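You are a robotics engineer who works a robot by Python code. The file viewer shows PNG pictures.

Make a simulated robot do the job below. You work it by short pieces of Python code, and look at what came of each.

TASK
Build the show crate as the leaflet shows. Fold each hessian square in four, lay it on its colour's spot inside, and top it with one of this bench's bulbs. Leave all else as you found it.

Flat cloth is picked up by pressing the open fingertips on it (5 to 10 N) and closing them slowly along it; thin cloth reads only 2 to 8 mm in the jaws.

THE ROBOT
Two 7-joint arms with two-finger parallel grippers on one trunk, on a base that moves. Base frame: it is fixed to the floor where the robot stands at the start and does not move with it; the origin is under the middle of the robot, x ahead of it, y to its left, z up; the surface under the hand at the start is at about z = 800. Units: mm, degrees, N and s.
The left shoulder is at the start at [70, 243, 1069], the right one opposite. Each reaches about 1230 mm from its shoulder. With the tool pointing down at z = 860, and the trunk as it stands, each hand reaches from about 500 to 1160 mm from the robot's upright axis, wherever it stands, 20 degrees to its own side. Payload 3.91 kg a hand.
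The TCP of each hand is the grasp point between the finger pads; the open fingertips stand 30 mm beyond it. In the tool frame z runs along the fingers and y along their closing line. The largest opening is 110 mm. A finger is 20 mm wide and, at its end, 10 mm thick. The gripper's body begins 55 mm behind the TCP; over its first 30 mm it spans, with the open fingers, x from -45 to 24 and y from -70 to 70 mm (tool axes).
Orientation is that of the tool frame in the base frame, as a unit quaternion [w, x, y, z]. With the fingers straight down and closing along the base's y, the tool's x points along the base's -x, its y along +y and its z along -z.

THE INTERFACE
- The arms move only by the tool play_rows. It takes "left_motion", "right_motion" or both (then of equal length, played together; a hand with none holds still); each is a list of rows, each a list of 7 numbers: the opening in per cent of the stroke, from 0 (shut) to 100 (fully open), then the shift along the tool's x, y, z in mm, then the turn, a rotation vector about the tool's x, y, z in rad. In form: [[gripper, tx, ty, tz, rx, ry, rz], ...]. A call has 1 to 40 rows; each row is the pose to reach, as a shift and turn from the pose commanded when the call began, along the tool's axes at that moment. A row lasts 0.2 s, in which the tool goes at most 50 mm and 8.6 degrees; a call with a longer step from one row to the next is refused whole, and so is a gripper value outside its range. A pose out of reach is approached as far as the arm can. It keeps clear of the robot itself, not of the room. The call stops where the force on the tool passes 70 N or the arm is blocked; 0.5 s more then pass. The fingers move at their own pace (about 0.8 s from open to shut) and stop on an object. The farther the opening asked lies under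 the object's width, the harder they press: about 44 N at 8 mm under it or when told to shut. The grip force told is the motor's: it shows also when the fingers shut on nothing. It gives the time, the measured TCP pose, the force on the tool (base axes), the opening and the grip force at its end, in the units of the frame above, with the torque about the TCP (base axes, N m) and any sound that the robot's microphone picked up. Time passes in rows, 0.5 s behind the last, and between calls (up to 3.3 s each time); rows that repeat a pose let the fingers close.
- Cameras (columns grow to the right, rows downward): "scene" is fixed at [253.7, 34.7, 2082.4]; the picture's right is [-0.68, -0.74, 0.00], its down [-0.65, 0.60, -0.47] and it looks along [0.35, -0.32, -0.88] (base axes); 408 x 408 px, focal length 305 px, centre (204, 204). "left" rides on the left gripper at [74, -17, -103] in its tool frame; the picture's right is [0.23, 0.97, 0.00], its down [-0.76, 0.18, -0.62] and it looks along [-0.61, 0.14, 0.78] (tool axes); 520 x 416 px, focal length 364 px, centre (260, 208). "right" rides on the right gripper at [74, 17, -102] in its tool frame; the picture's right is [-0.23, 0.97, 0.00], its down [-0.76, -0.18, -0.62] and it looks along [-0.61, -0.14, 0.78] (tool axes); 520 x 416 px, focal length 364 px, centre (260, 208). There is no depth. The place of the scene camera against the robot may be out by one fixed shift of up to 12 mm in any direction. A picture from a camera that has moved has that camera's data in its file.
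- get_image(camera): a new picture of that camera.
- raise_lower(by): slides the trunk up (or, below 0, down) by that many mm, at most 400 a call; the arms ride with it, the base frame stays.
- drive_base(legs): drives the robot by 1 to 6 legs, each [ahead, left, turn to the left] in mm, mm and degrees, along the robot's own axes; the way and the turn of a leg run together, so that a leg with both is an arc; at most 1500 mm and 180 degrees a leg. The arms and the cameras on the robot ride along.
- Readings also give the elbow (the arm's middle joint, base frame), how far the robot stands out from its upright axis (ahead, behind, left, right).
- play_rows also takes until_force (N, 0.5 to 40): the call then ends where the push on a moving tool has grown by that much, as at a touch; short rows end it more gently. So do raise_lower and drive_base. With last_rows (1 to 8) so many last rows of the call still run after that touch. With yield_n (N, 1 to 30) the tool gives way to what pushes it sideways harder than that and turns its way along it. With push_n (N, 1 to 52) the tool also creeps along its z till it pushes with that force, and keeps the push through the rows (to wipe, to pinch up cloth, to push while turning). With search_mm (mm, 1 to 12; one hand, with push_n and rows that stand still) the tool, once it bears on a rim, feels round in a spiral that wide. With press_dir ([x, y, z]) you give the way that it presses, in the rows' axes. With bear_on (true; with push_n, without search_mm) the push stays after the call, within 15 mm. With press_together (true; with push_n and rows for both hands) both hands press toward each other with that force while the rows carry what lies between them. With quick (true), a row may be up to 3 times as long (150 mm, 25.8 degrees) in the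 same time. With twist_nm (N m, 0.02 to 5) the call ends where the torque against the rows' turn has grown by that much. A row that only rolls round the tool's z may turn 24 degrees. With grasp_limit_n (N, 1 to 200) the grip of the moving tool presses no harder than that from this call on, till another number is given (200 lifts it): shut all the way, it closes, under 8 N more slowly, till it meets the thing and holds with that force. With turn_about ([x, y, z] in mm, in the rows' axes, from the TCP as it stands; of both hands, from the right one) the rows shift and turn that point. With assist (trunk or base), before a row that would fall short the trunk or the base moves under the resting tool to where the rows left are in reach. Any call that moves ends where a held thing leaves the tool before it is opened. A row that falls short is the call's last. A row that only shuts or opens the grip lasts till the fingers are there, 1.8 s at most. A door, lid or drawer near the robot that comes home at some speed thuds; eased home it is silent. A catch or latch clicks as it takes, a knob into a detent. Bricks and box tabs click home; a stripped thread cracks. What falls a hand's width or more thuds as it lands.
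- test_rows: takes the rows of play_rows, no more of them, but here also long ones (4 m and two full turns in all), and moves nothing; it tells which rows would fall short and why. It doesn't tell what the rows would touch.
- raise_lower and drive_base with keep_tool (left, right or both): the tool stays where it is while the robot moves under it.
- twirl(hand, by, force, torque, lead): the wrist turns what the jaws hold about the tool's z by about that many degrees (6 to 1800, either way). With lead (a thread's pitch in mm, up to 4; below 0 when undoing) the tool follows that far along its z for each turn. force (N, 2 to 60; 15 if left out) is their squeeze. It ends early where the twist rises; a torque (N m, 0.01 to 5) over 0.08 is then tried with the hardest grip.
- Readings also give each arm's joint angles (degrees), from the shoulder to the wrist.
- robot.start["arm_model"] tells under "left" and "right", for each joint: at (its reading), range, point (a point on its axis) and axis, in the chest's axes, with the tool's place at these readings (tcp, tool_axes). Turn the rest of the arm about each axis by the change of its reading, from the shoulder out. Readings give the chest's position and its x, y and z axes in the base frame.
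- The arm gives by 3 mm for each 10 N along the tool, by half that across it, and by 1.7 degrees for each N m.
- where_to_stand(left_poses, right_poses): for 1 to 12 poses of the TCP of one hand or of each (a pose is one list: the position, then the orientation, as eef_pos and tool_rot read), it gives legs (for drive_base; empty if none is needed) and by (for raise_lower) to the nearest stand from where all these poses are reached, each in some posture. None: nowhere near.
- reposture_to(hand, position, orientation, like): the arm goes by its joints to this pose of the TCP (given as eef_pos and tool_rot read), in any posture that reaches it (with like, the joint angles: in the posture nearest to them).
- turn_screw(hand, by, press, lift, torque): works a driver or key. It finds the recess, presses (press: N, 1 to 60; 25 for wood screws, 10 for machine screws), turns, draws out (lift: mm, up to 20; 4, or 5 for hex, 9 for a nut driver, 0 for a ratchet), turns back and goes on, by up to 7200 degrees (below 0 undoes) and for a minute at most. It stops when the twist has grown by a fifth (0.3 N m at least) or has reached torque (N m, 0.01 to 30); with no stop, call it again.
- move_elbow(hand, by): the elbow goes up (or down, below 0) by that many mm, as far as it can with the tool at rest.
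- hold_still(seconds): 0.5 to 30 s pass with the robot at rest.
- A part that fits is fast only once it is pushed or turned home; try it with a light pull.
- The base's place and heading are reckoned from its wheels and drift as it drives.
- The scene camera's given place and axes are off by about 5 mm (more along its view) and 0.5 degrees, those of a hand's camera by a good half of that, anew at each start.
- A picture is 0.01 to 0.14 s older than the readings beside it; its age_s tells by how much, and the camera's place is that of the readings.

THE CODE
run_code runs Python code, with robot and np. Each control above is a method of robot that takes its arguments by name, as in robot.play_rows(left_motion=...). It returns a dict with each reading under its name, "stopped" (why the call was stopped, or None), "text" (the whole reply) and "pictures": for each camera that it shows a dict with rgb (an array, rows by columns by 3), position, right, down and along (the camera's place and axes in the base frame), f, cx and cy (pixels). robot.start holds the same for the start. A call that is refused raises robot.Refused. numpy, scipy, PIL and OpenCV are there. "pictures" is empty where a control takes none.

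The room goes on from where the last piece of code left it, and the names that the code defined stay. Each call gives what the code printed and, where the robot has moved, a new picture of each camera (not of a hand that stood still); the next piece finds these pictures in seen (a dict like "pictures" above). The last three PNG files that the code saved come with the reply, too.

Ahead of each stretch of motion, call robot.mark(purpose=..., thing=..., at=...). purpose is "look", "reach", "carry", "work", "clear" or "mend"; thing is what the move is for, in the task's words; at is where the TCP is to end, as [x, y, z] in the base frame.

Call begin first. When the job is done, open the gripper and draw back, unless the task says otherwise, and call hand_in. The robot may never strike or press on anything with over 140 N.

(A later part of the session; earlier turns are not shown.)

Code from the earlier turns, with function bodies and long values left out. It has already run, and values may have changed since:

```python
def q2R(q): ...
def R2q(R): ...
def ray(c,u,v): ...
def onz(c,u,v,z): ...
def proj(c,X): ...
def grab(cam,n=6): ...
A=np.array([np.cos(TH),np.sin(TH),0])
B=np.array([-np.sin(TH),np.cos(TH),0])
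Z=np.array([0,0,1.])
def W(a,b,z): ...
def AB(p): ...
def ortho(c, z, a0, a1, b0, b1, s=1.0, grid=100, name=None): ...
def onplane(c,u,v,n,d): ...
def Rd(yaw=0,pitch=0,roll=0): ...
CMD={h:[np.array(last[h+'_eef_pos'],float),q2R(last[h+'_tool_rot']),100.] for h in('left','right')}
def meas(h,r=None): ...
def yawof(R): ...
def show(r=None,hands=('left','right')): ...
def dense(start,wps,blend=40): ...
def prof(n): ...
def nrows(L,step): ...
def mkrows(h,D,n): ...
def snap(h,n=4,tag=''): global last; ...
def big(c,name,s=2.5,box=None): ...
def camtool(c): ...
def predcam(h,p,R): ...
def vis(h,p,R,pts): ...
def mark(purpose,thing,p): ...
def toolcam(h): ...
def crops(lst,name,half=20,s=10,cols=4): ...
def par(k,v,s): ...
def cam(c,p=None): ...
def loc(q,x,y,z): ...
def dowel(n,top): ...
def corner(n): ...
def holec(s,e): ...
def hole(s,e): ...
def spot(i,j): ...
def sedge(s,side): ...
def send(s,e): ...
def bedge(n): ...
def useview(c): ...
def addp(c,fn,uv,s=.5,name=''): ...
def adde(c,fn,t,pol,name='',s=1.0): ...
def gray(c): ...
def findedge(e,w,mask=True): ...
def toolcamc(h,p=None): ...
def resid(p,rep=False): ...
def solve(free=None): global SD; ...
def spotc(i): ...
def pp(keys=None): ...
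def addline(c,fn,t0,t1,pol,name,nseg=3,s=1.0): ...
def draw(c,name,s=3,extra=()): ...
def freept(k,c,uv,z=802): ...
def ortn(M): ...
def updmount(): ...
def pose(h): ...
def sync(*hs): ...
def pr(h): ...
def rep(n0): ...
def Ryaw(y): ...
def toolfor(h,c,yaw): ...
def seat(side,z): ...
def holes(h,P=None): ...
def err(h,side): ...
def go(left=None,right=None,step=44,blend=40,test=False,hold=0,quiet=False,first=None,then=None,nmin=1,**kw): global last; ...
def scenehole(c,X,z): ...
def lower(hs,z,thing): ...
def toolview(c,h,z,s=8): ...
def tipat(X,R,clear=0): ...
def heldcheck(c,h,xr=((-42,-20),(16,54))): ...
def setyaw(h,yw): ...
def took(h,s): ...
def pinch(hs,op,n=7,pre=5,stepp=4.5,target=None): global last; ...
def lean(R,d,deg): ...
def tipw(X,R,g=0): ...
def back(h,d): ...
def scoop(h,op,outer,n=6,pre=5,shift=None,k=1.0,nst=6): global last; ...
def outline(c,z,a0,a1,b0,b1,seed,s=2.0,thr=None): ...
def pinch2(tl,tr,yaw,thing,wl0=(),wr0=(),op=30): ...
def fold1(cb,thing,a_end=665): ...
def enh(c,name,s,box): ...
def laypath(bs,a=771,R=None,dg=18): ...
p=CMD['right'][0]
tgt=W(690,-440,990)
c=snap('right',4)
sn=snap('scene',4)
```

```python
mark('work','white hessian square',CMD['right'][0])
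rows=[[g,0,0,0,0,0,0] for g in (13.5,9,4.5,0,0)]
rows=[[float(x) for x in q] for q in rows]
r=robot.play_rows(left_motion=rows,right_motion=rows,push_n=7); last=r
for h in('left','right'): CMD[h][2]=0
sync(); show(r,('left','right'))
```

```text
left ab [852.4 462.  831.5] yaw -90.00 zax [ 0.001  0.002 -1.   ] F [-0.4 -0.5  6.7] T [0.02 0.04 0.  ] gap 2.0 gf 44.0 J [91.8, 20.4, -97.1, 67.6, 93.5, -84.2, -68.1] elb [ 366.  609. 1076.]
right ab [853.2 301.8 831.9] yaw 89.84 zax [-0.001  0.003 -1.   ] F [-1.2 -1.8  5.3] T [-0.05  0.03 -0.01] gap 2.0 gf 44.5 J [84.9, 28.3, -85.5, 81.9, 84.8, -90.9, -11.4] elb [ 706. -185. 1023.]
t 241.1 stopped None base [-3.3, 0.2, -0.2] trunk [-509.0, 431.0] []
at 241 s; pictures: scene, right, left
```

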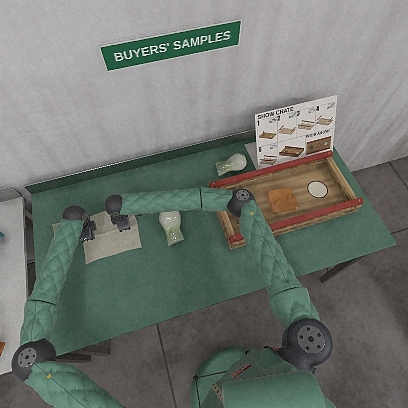

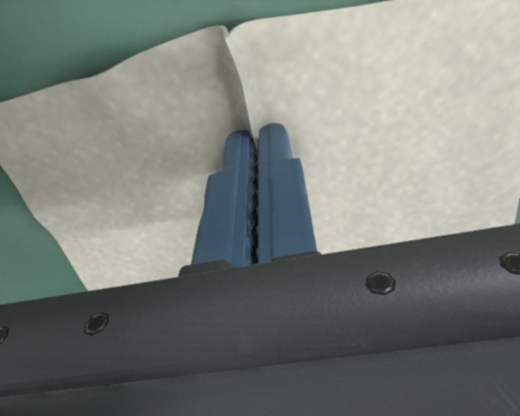

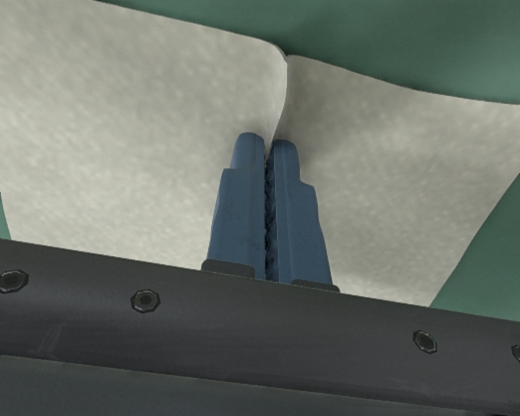

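```python
fold1(330,'white hessian square')
```

```text
23 rows: every row is in reach
left ab [519.5 410.  952.2] yaw -90.00 zax [ 0.001  0.002 -1.   ] F [-0.  -0.2  0. ] T [0. 0. 0.] gap 2.0 gf 44.1 J [101.4, 47.8, -93.3, 121.2, 98.6, -90.3, -41.8] elb [ 150.  752. 1139.]
right ab [519.7 249.8 950.8] yaw 89.84 zax [-0.001  0.003 -1.   ] F [ 0.1  0.5 -0.1] T [-0.03  0.03  0.  ] gap 2.0 gf 44.4 J [90.8, 31.1, -80.8, 123.4, 95.3, -97.5, 27.8] elb [ 707. -211. 1077.]
t 246.4 stopped None base [-3.3, 0.2, -0.2] trunk [-509.0, 431.0] []
left ab [676.8 410.1 836.8] yaw -89.96 zax [-0.404 -0.    -0.915] F [-0.2 -0.4  0.2] T [-0.   -0.07  0.01] gap 2.0 gf 44.2 J [93.2, 27.9, -99.4, 88.3, 106.2, -101.4, -54.6] elb [ 316.  658. 1087.]
right ab [677.3 250.1 836.4] yaw 90.04 zax [-0.404 -0.    -0.915] F [-1.2  2.   0.2] T [-0.21 -0.19  0.1 ] gap 2.0 gf 43.7 J [78.4, 35.0, -79.4, 100.2, 104.6, -95.2, 1.1] elb [ 697. -251.  978.]
t 250.8 stopped None base [-3.3, 0.2, -0.2] trunk [-509.0, 431.0] []
at 251 s; pictures: scene, right, left, s.png
```

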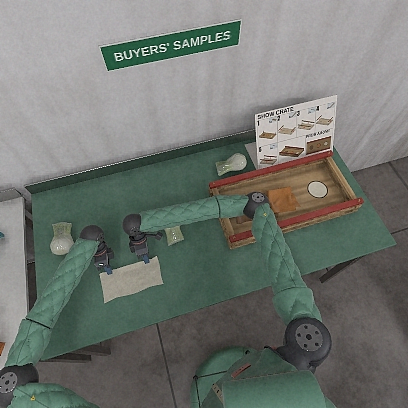

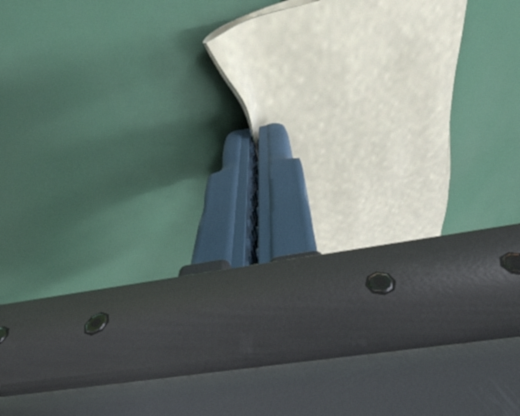

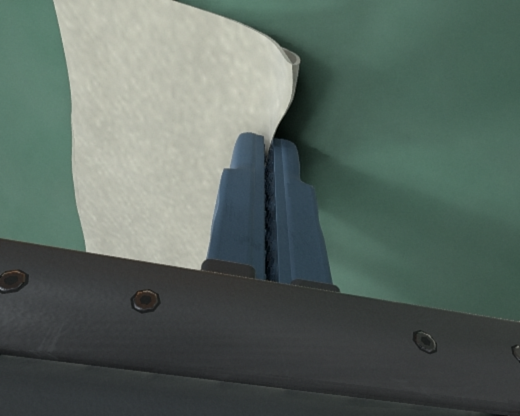

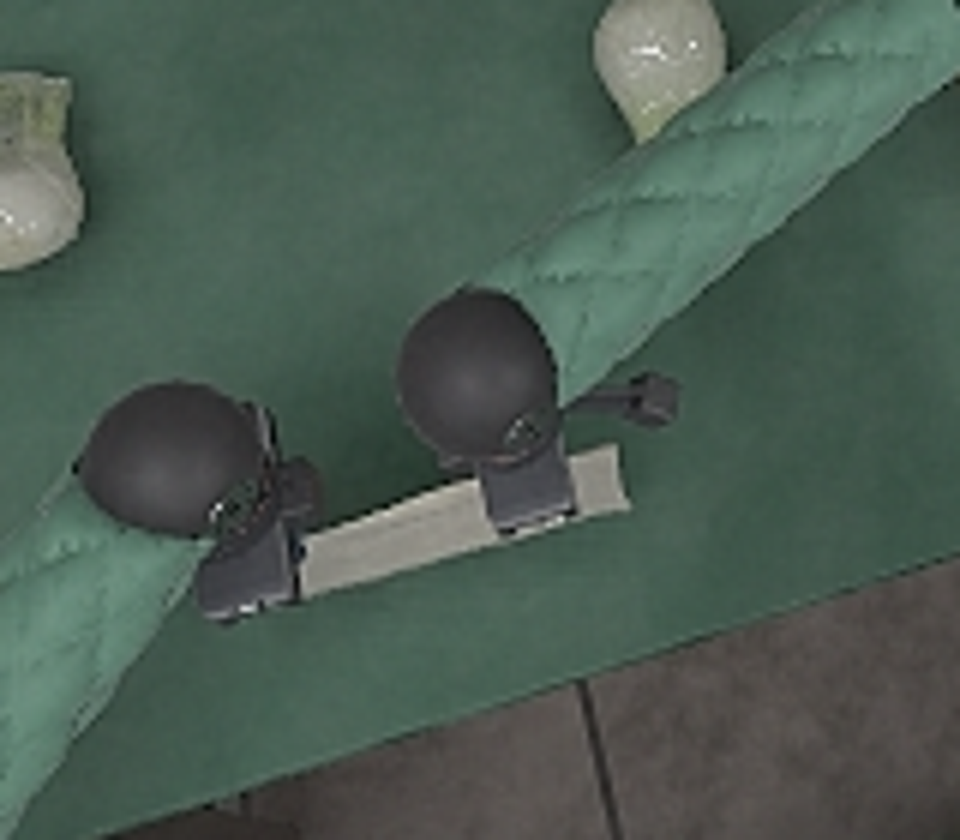

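```python
sync()
wl=[(back('left',45)+A*14,None,14),(W(705,520,945),Rd(-98,10),60),(W(700,690,985),Rd(-108,24),100)]
wr=[(back('right',45)+A*14,None,14),(W(680,290,930),Rd(60),28),(W(606,430,925),Rd(0),28)]
t=go(left=wl,right=wr,blend=25,step=36,test=True)
if 'every row' in t['text']:
    mark('clear','white hessian square',wr[-1][0])
    go(left=wl,right=wr,blend=25,step=36,first={'left':14,'right':14})
    c=snap('right',4); ortho(cam(c),803,500,720,180,500,2.6,grid=50,name='o.png')
    cl=snap('left',4); ortho(cam(cl),803,500,720,180,500,2.6,grid=50,name='o2.png')
    sn=snap('scene',4); ortho(cam(sn),803,500,720,180,500,2.6,grid=50,name='s.png')
```

```text
19 rows: every row is in reach
left ab [701.2 689.1 985.2] yaw -108.09 zax [-0.132 -0.382 -0.915] F [ 0.2 -0.2 -0.1] T [ 0.03  0.05 -0.02] gap 109.2 gf 0.1 J [95.2, 40.1, -86.8, 65.8, 113.9, -103.8, -102.9] elb [ 220.  724. 1105.]
right ab [606.4 429.6 924.6] yaw 0.04 zax [-0.001 -0.006 -1.   ] F [-0.1  0.2  0. ] T [-0.02  0.    0.  ] gap 31.2 gf 0.1 J [91.2, 15.7, -84.9, 96.1, 91.2, -95.3, 105.4] elb [ 694.  -66. 1077.]
t 256.3 stopped None base [-3.3, 0.2, -0.2] trunk [-509.0, 431.0] []
at 256 s; pictures: scene, right, left, o.png, o2.png, s.png
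```

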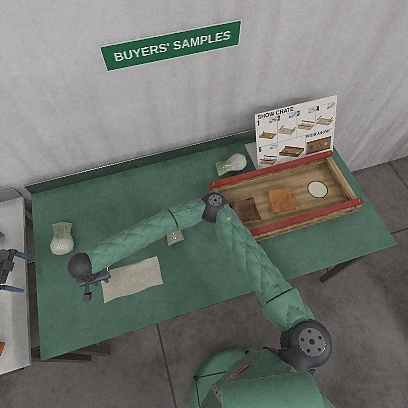

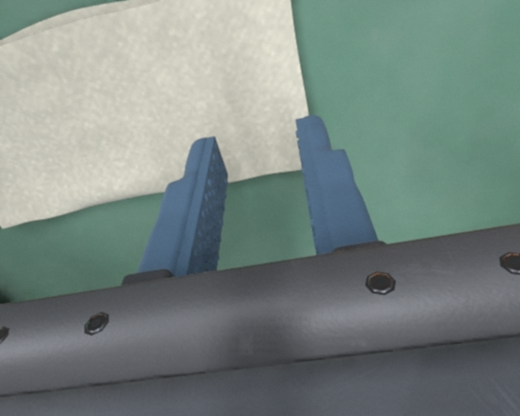

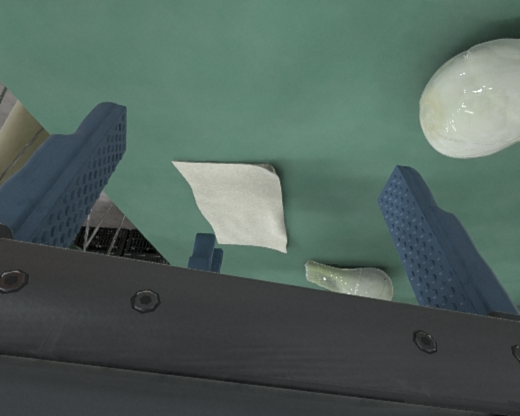

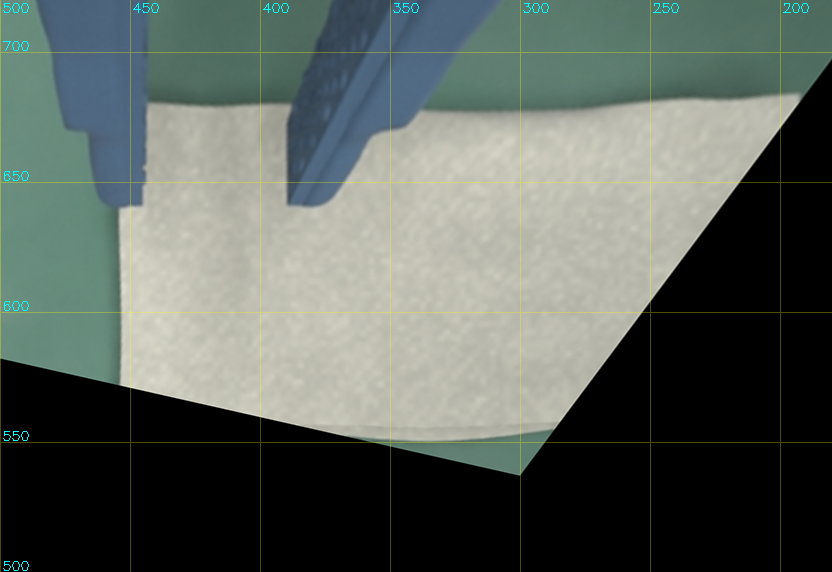

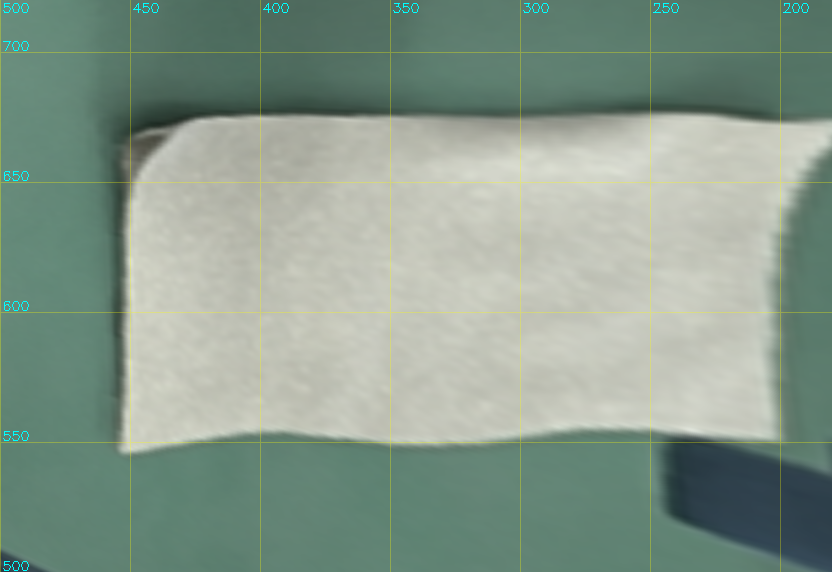

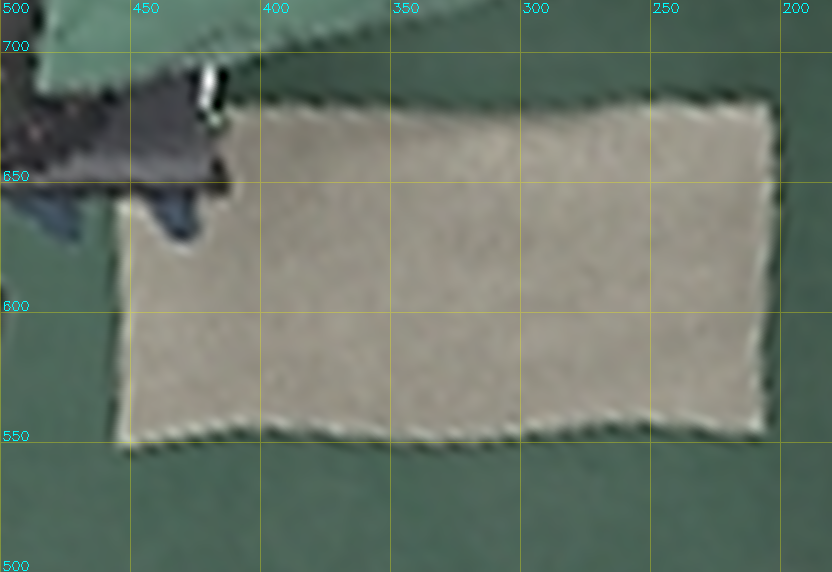

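```python
sync()
Rs=lean(Rd(0),B,3)
op=29
w=[tipw(W(610,441.5,845),Rs,op),tipw(W(610,441.5,808),Rs,op)]
mark('reach','white hessian square',w[-1][0])
go(right=w,step=30,blend=15)
p,R=pose('right'); tip=p+R[:,2]*30; print(AB(tip))
d=W(610,441.5,0)-tip; d[2]=0
mark('work','white hessian square',p)
r=scoop('right',op,B,shift=d)
c=snap('right',3); big(c,'o.png',3,(130,20,390,260))
cl=snap('left',3); big(cl,'o2.png',5,(150,110,320,270))
```

```text
right ab [609.8 443.2 837.7] yaw 0.04 zax [ 0.003 -0.049 -0.999] F [-0.1  0.5  0.1] T [-0.05 -0.    0.  ] gap 31.2 gf 0.1 J [87.3, 13.7, -89.4, 93.1, 87.4, -92.5, 104.4] elb [ 689.  -47. 1038.]
t 257.8 stopped None base [-3.3, 0.2, -0.2] trunk [-509.0, 431.0] []
[609.84891196 441.80014848 807.73487806]
right ab [610.3 430.1 833.5] yaw 0.04 zax [ 0.001 -0.043 -0.999] F [0.8 4.4 6. ] T [ 0.07 -0.06  0.01] gap 8.6 gf 14.6 J [86.8, 15.2, -89.2, 95.0, 86.9, -92.2, 104.8] elb [ 692.  -62. 1033.]
t 260.5 stopped None base [-3.3, 0.2, -0.2] trunk [-509.0, 431.0] []
at 261 s; pictures: scene, right, o.png, o2.png
```

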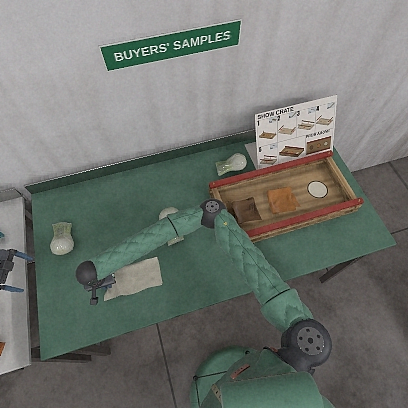

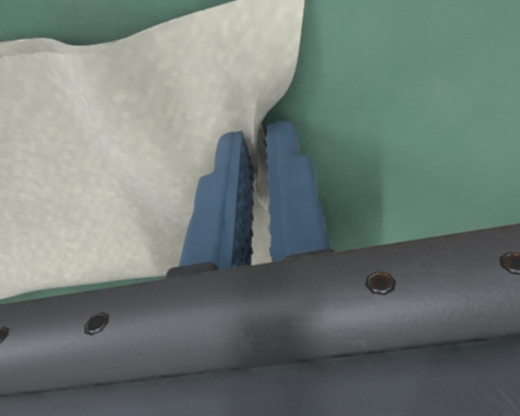

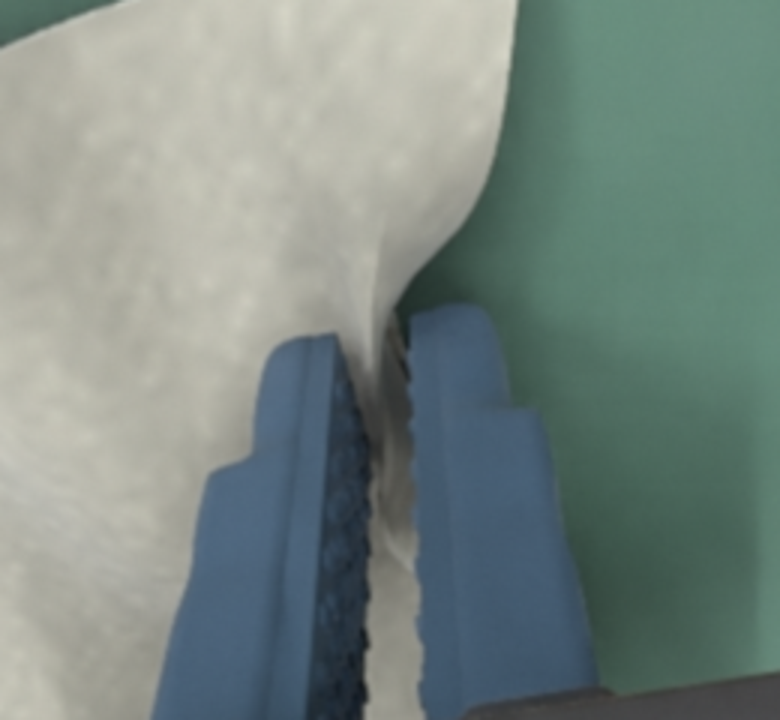

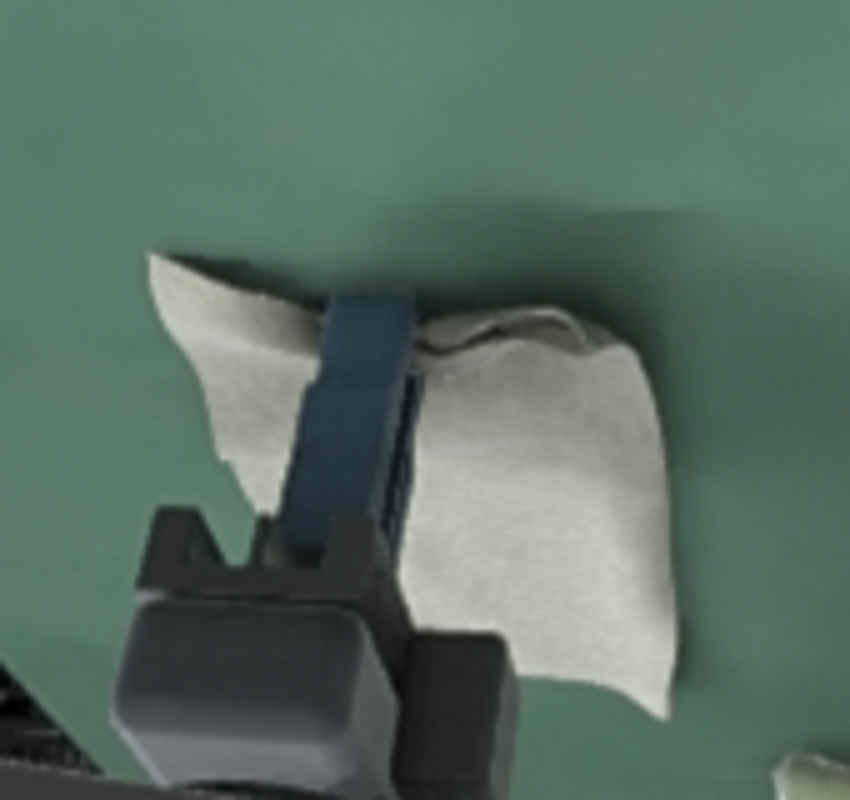

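```python
r=robot.get_image(camera='right'); print(r['text'][:900])
print({k:v for k,v in r.items() if 'grip' in k or 'open' in k})
sn=snap('scene',4); ortho(cam(sn),803,500,720,180,500,2.6,grid=50,name='s.png')
```

```text
taken
{}
at 261 s; pictures: s.png
```

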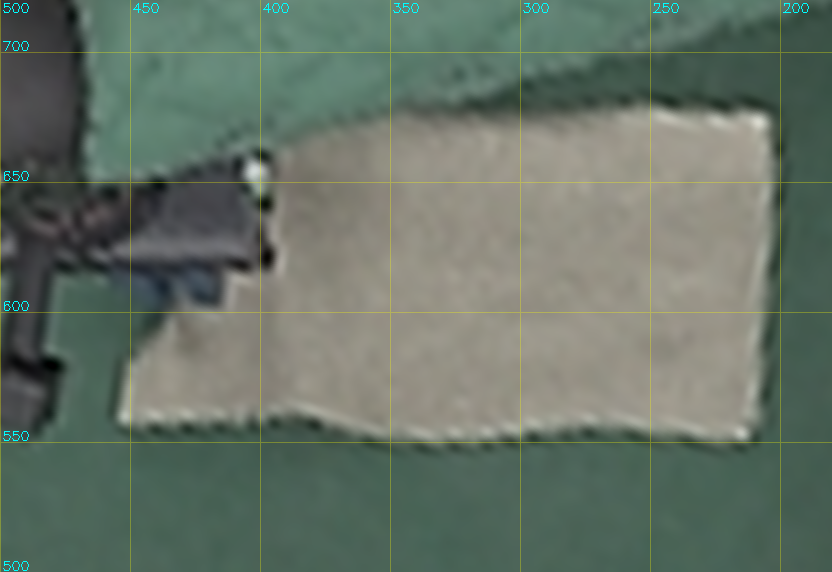

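```python
sync()
w=[tipw(W(610,423,828),lean(Rd(0),B,1)),tipw(W(610,402,860),lean(Rd(0),-B,2)),tipw(W(610,368,882),lean(Rd(0),-B,6))]
mark('work','white hessian square',W(610,226,842))
go(right=w,step=15,blend=15)
c=snap('right',3); big(c,'o.png',3,(130,20,390,260))
cl=snap('left',3); big(cl,'o2.png',5,(150,130,320,290))
```

```text
right ab [609.7 363.7 909.3] yaw -0.10 zax [-0.003  0.096 -0.995] F [-0.2  0.1 -0.2] T [-0.05 -0.    0.  ] gap 2.3 gf 44.3 J [88.7, 24.5, -83.9, 106.2, 88.4, -90.2, 106.6] elb [ 706. -149. 1057.]
t 262.8 stopped None base [-3.3, 0.2, -0.2] trunk [-509.0, 431.0] []
at 263 s; pictures: scene, right, o.png, o2.png
```

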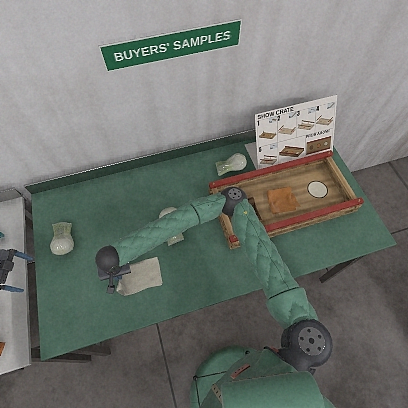

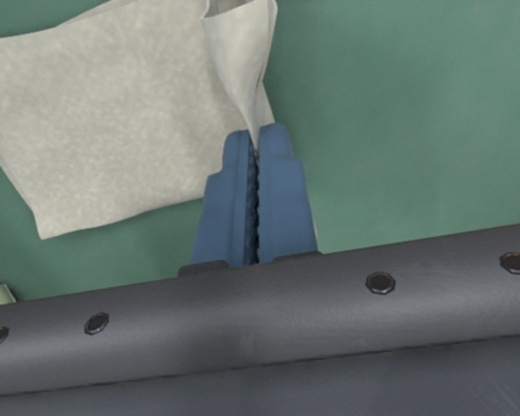

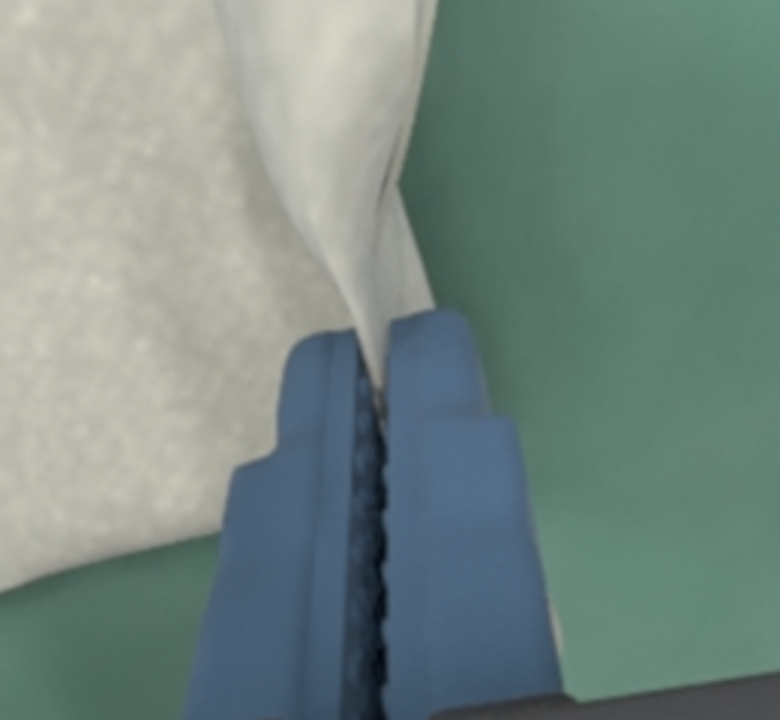

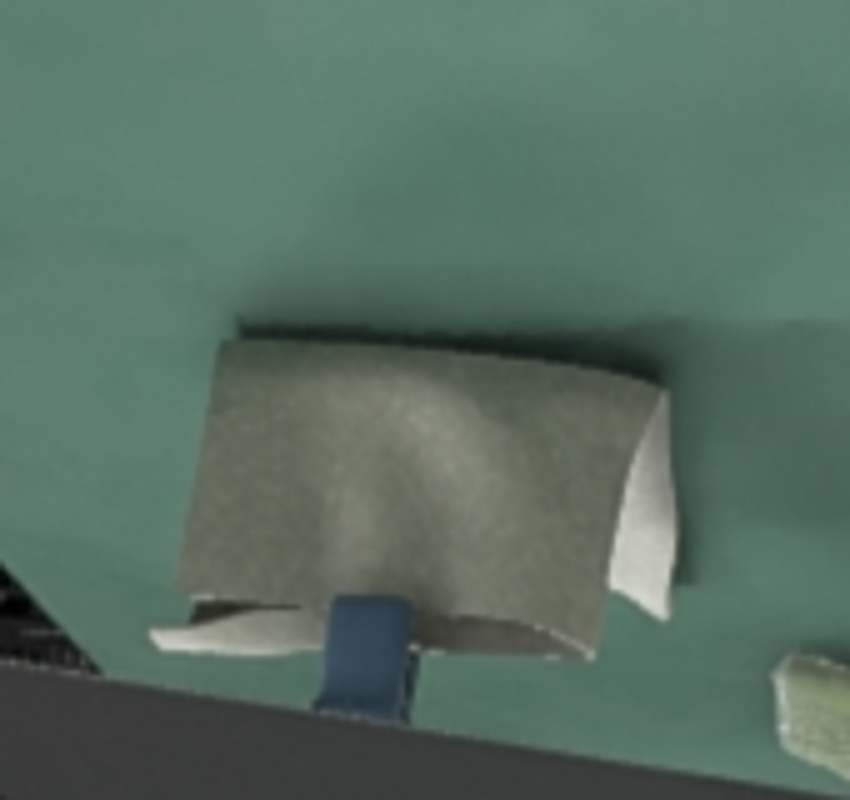

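```python
w=[tipw(W(610,329,888),lean(Rd(0),-B,10)),tipw(W(610,290,877),lean(Rd(0),-B,14)),tipw(W(610,258,854),lean(Rd(0),-B,17)),tipw(W(610,238,830),lean(Rd(0),-B,20)),tipw(W(610,230,814),lean(Rd(0),-B,20))]
go(right=w,step=16,blend=15)
c=snap('right',3); big(c,'o.png',2,(60,0,460,300))
cl=snap('left',3); big(cl,'o2.png',6,(160,160,310,280))
sn=snap('scene',4); ortho(cam(sn),805,500,720,140,460,2.6,grid=50,name='s.png')
```

```text
right ab [609.6 218.4 840.9] yaw 0.02 zax [-0.002  0.335 -0.942] F [-0.  -0.1  0.5] T [-0.01 -0.    0.  ] gap 2.3 gf 44.1 J [79.3, 45.0, -82.2, 124.3, 78.7, -75.1, 103.9] elb [ 681. -343.  993.]
t 266.5 stopped None base [-3.3, 0.2, -0.2] trunk [-509.0, 431.0] []
at 267 s; pictures: scene, right, o.png, o2.png, s.png
```

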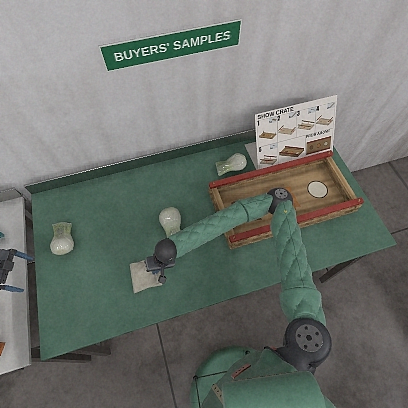

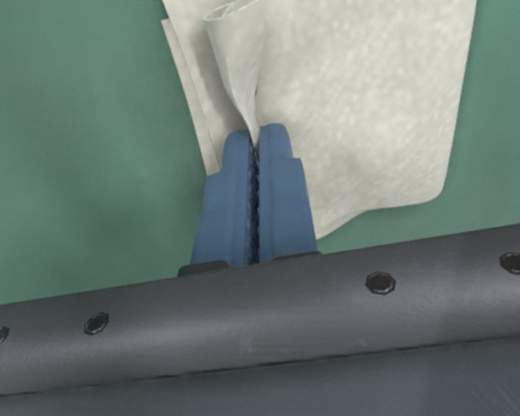

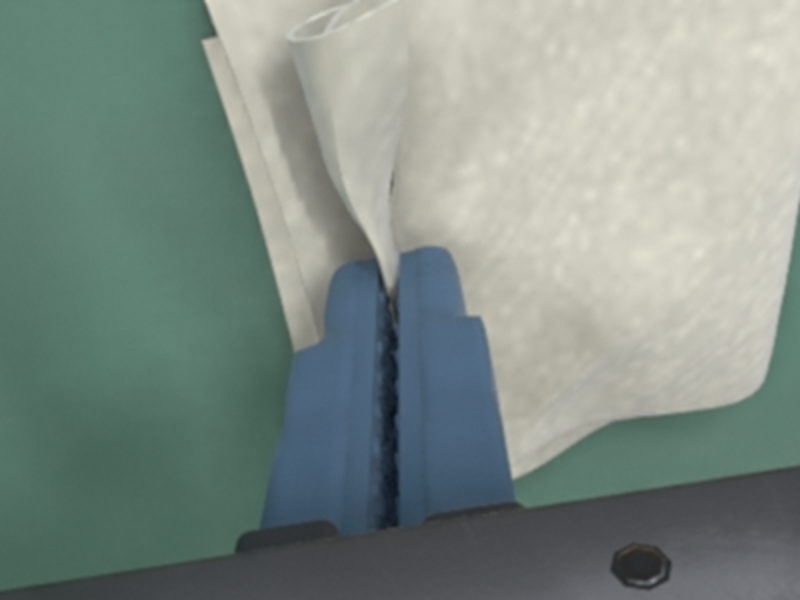

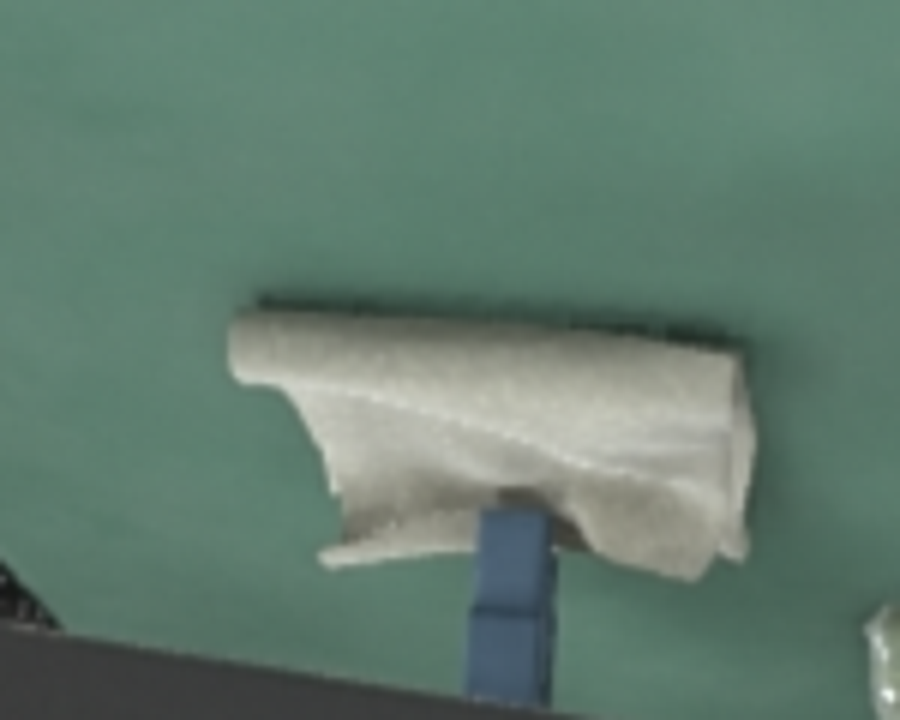

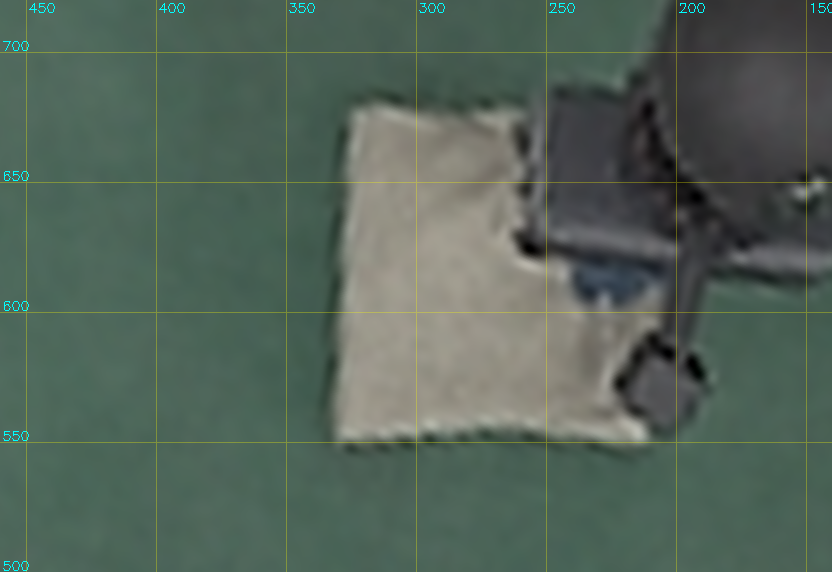

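```python
Rl=lean(Rd(0),-B,20)
w=[tipw(W(610,208,821),Rl,14),tipw(W(610,190,845),Rl,20),tipw(W(608,215,895),lean(Rd(0),-B,10),32),(W(606,300,930),Rd(0),32)]
mark('clear','white hessian square',w[-1][0])
go(right=w,step=22,blend=15,first={'right':14})
c=snap('right',4); ortho(cam(c),808,520,710,150,370,3.6,grid=50,name='o.png')
cl=snap('left',3); big(cl,'o2.png',6,(160,160,310,280))
sn=snap('scene',4); ortho(cam(sn),805,500,720,140,460,2.6,grid=50,name='s.png')
```

```text
right ab [605.6 299.9 927.8] yaw -0.07 zax [-0.001 -0.006 -1.   ] F [-0.2  0.5  0.1] T [-0.06 -0.02  0.  ] gap 35.5 gf 0.1 J [90.6, 29.0, -84.0, 111.2, 92.3, -95.8, 107.4] elb [ 708. -191. 1075.]
t 269.5 stopped None base [-3.3, 0.2, -0.2] trunk [-509.0, 431.0] []
at 270 s; pictures: scene, right, o.png, o2.png, s.png
```

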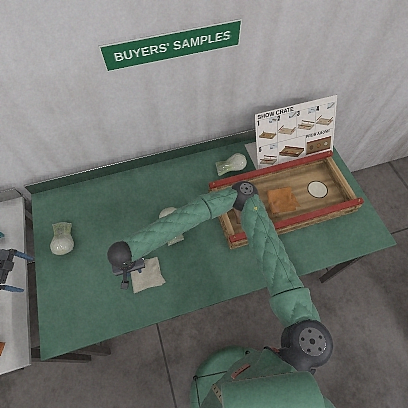

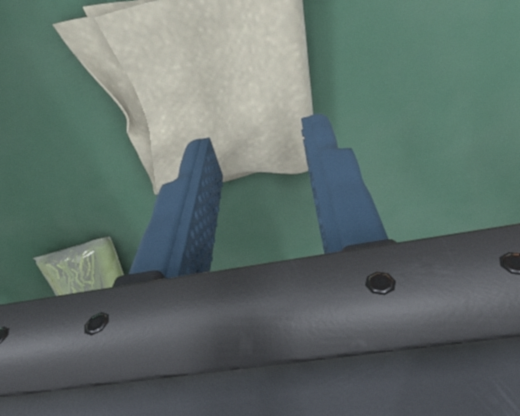

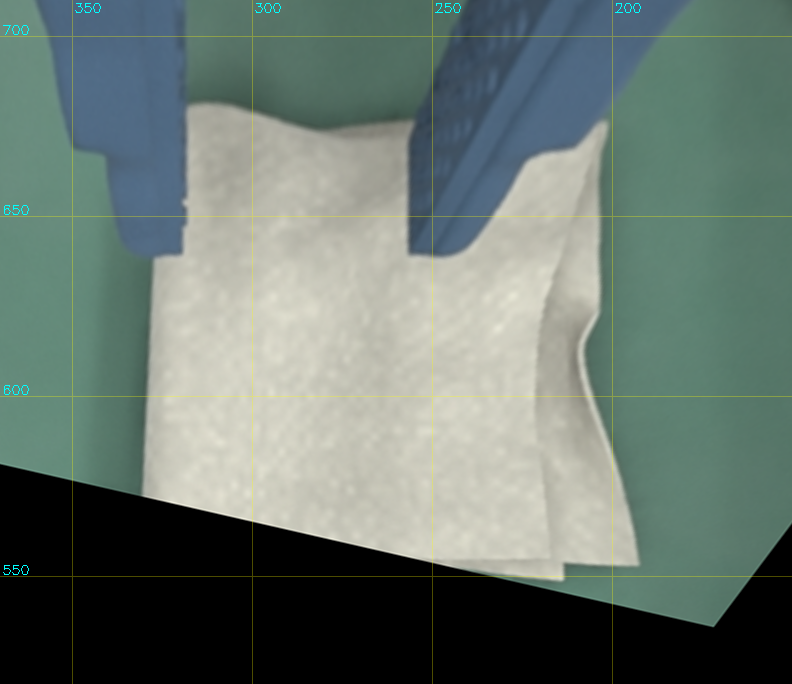

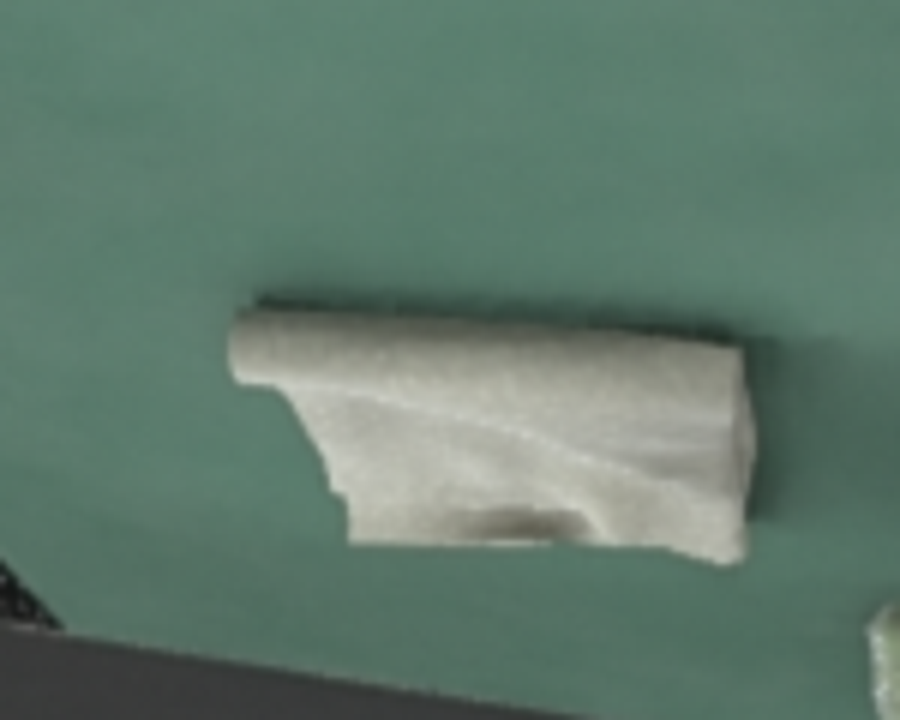

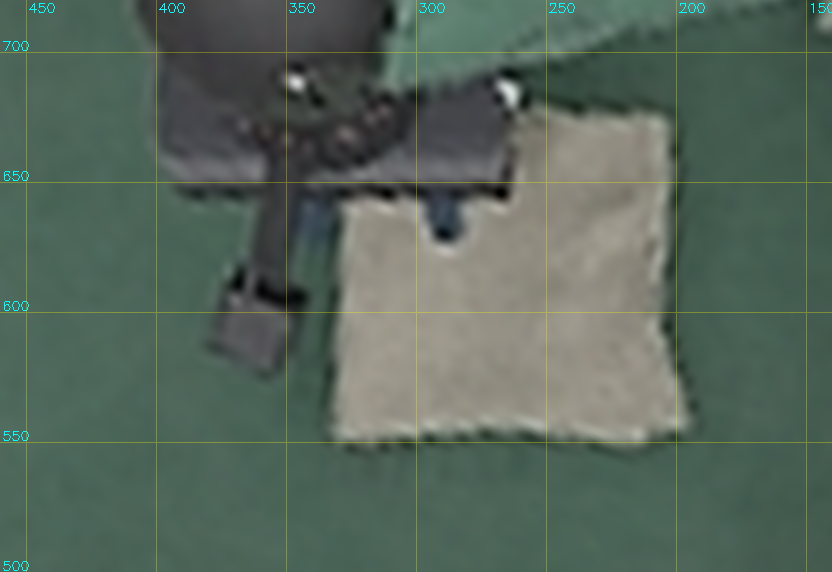

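```python
sync()
Rs=lean(Rd(0),B,4); op=32
w=[tipw(W(613,317,850),Rs,op),tipw(W(613,317,813),Rs,op)]
mark('reach','white hessian square',w[-1][0])
go(right=w,step=30,blend=15)
p,R=pose('right'); tip=p+R[:,2]*30; print(AB(tip))
d=W(613,317,0)-tip; d[2]=0
r=scoop('right',op,B,pre=6,shift=d)
c=snap('right',3); big(c,'o.png',2,(60,0,460,300))
cl=snap('left',3); big(cl,'o2.png',6,(160,160,310,280))
```

```text
right ab [613.  318.8 842.2] yaw -0.06 zax [-0.003 -0.068 -0.998] F [0.  0.2 0.1] T [-0.02  0.02  0.  ] gap 35.5 gf 0.1 J [86.7, 26.3, -88.8, 107.4, 87.7, -94.1, 106.3] elb [ 707. -165. 1036.]
t 271.1 stopped None base [-3.3, 0.2, -0.2] trunk [-509.0, 431.0] []
[612.91367399 316.81966688 812.26765898]
right ab [613.3 303.2 834.1] yaw -0.32 zax [-0.001 -0.07  -0.998] F [1.2 4.1 5.7] T [ 0.04 -0.01 -0.02] gap 8.2 gf 38.8 J [86.0, 27.8, -88.9, 108.9, 87.0, -94.0, 106.4] elb [ 707. -180. 1031.]
t 274.1 stopped None base [-3.3, 0.2, -0.2] trunk [-509.0, 431.0] []
at 274 s; pictures: scene, right, o.png, o2.png
```

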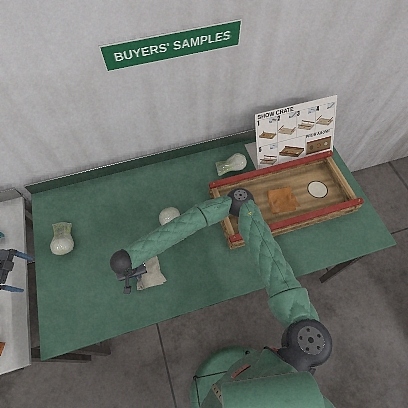

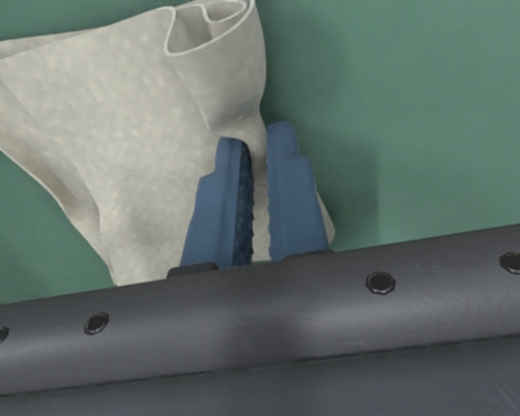

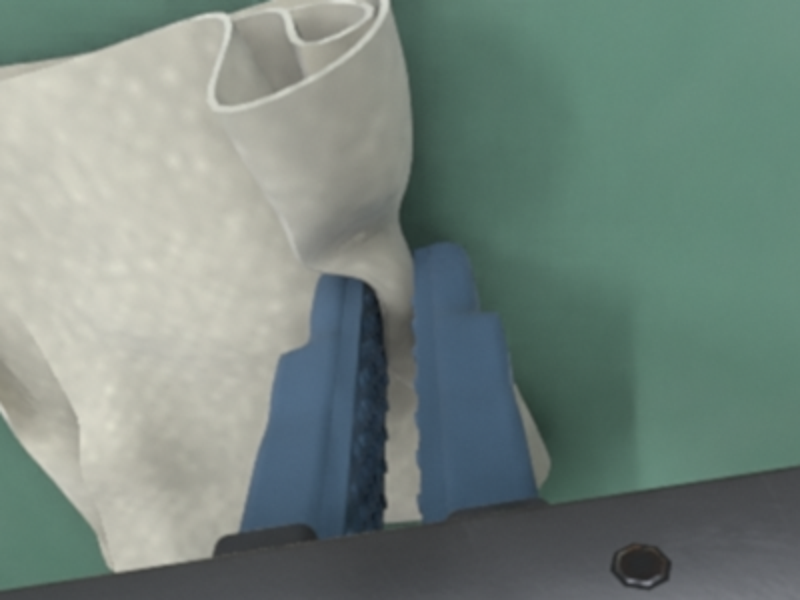

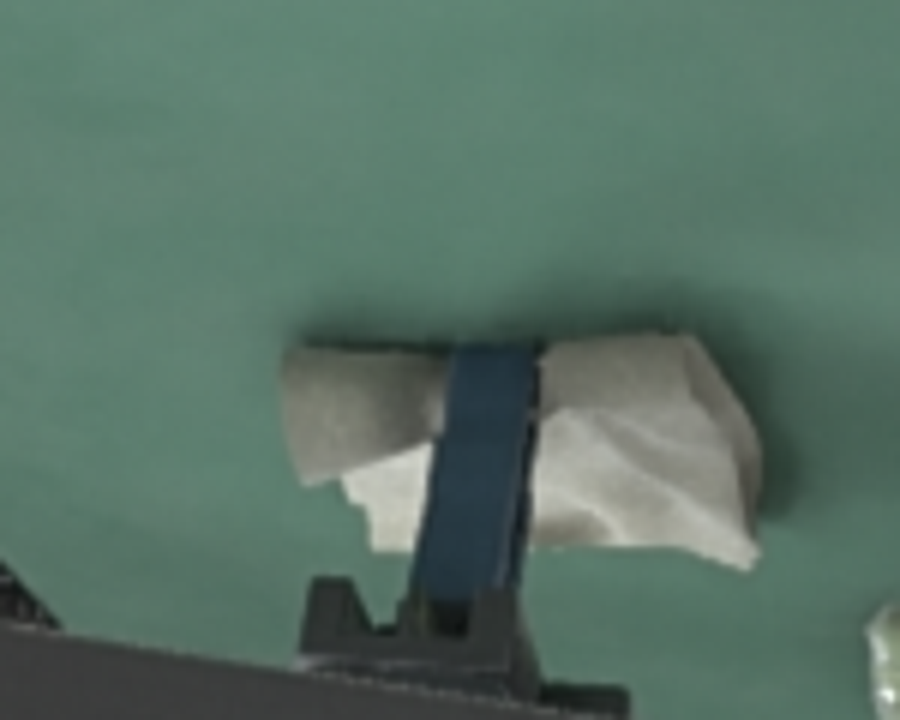

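```python
sync()
R00=Rd(0)
w1=[tipw(W(613,296,840),lean(R00,B,2)),tipw(W(615,262,915),R00),tipw(W(630,215,985),R00)]
w2=[tipw(W(720,-50,1030),R00),tipw(W(771,-400,1030),R00),tipw(W(771,-655,1015),R00)]
w3=[tipw(W(771,-690,975),R00),tipw(W(771,-696,942),R00)]
w4=[tipw(W(771,-686,912),lean(R00,B,4)),tipw(W(771,-634,868),lean(R00,B,11)),tipw(W(771,-583,823),lean(R00,B,18))]
t=go(right=w1+w2+w3+w4,step=48,blend=25,test=True)
if 'every row' in t['text']:
    mark('carry','white hessian square',w4[-1][0])
    go(right=w1,step=22,blend=25)
    cl=snap('left',3); big(cl,'o2.png',5,(150,130,320,300))
    print(last['right_gripper_opening'] if 'right_gripper_opening' in last else [k for k in last if 'right' in k])
```

```text
31 rows: every row is in reach
right ab [ 631.   214.5 1013. ] yaw 0.04 zax [-0.001 -0.004 -1.   ] F [-0.1  0.3 -0.4] T [-0.02  0.    0.  ] gap 7.8 gf 37.0 J [95.3, 37.9, -79.5, 115.1, 99.3, -100.7, 103.3] elb [ 699. -275. 1113.]
t 277.0 stopped None base [-3.3, 0.2, -0.2] trunk [-509.0, 431.0] []
['right_eef_pos', 'right_tool_rot', 'right_wrist_force', 'right_wrist_torque', 'right_finger_gap', 'right_grasp_force', 'right_joint angles', 'right_elbow', "right joints allow a turn about the tool's z of"]
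at 278 s; pictures: scene, right, o2.png
```

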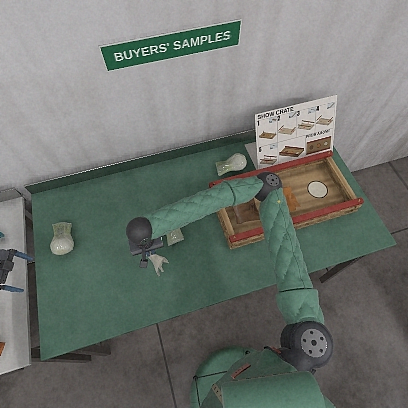

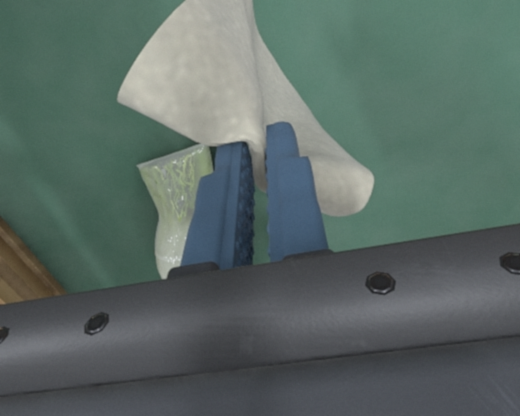

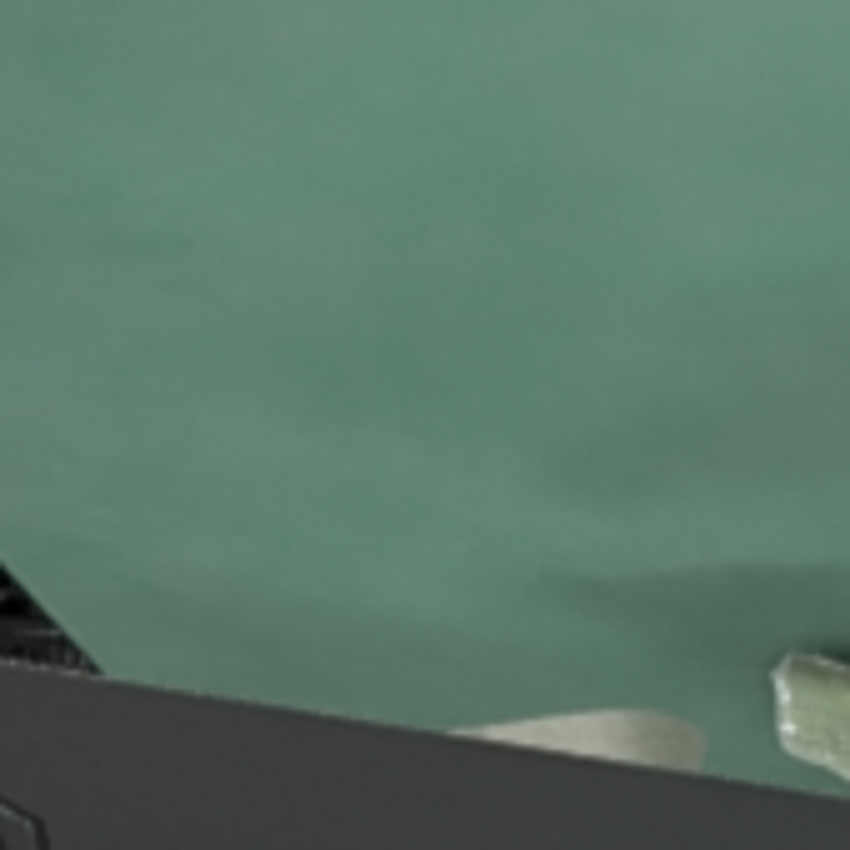

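```python
pr('right'); print(AB(CMD['right'][0]), CMD['right'][2], last['right_finger_gap'])
sn=snap('scene',6); big(sn,'s.png',12,(125,230,185,290))
c=snap('right',3); big(c,'o.png',2,(60,0,460,300))
cl=snap('left',3); big(cl,'o2.png',4,(180,220,400,340))
```

```text
right [ 630.98  214.46 1013.  ] yaw 0.15 z [-0.1  -0.27]
[ 630.  215. 1015.] 0 7.8
at 278 s; pictures: s.png, o.png, o2.png
```

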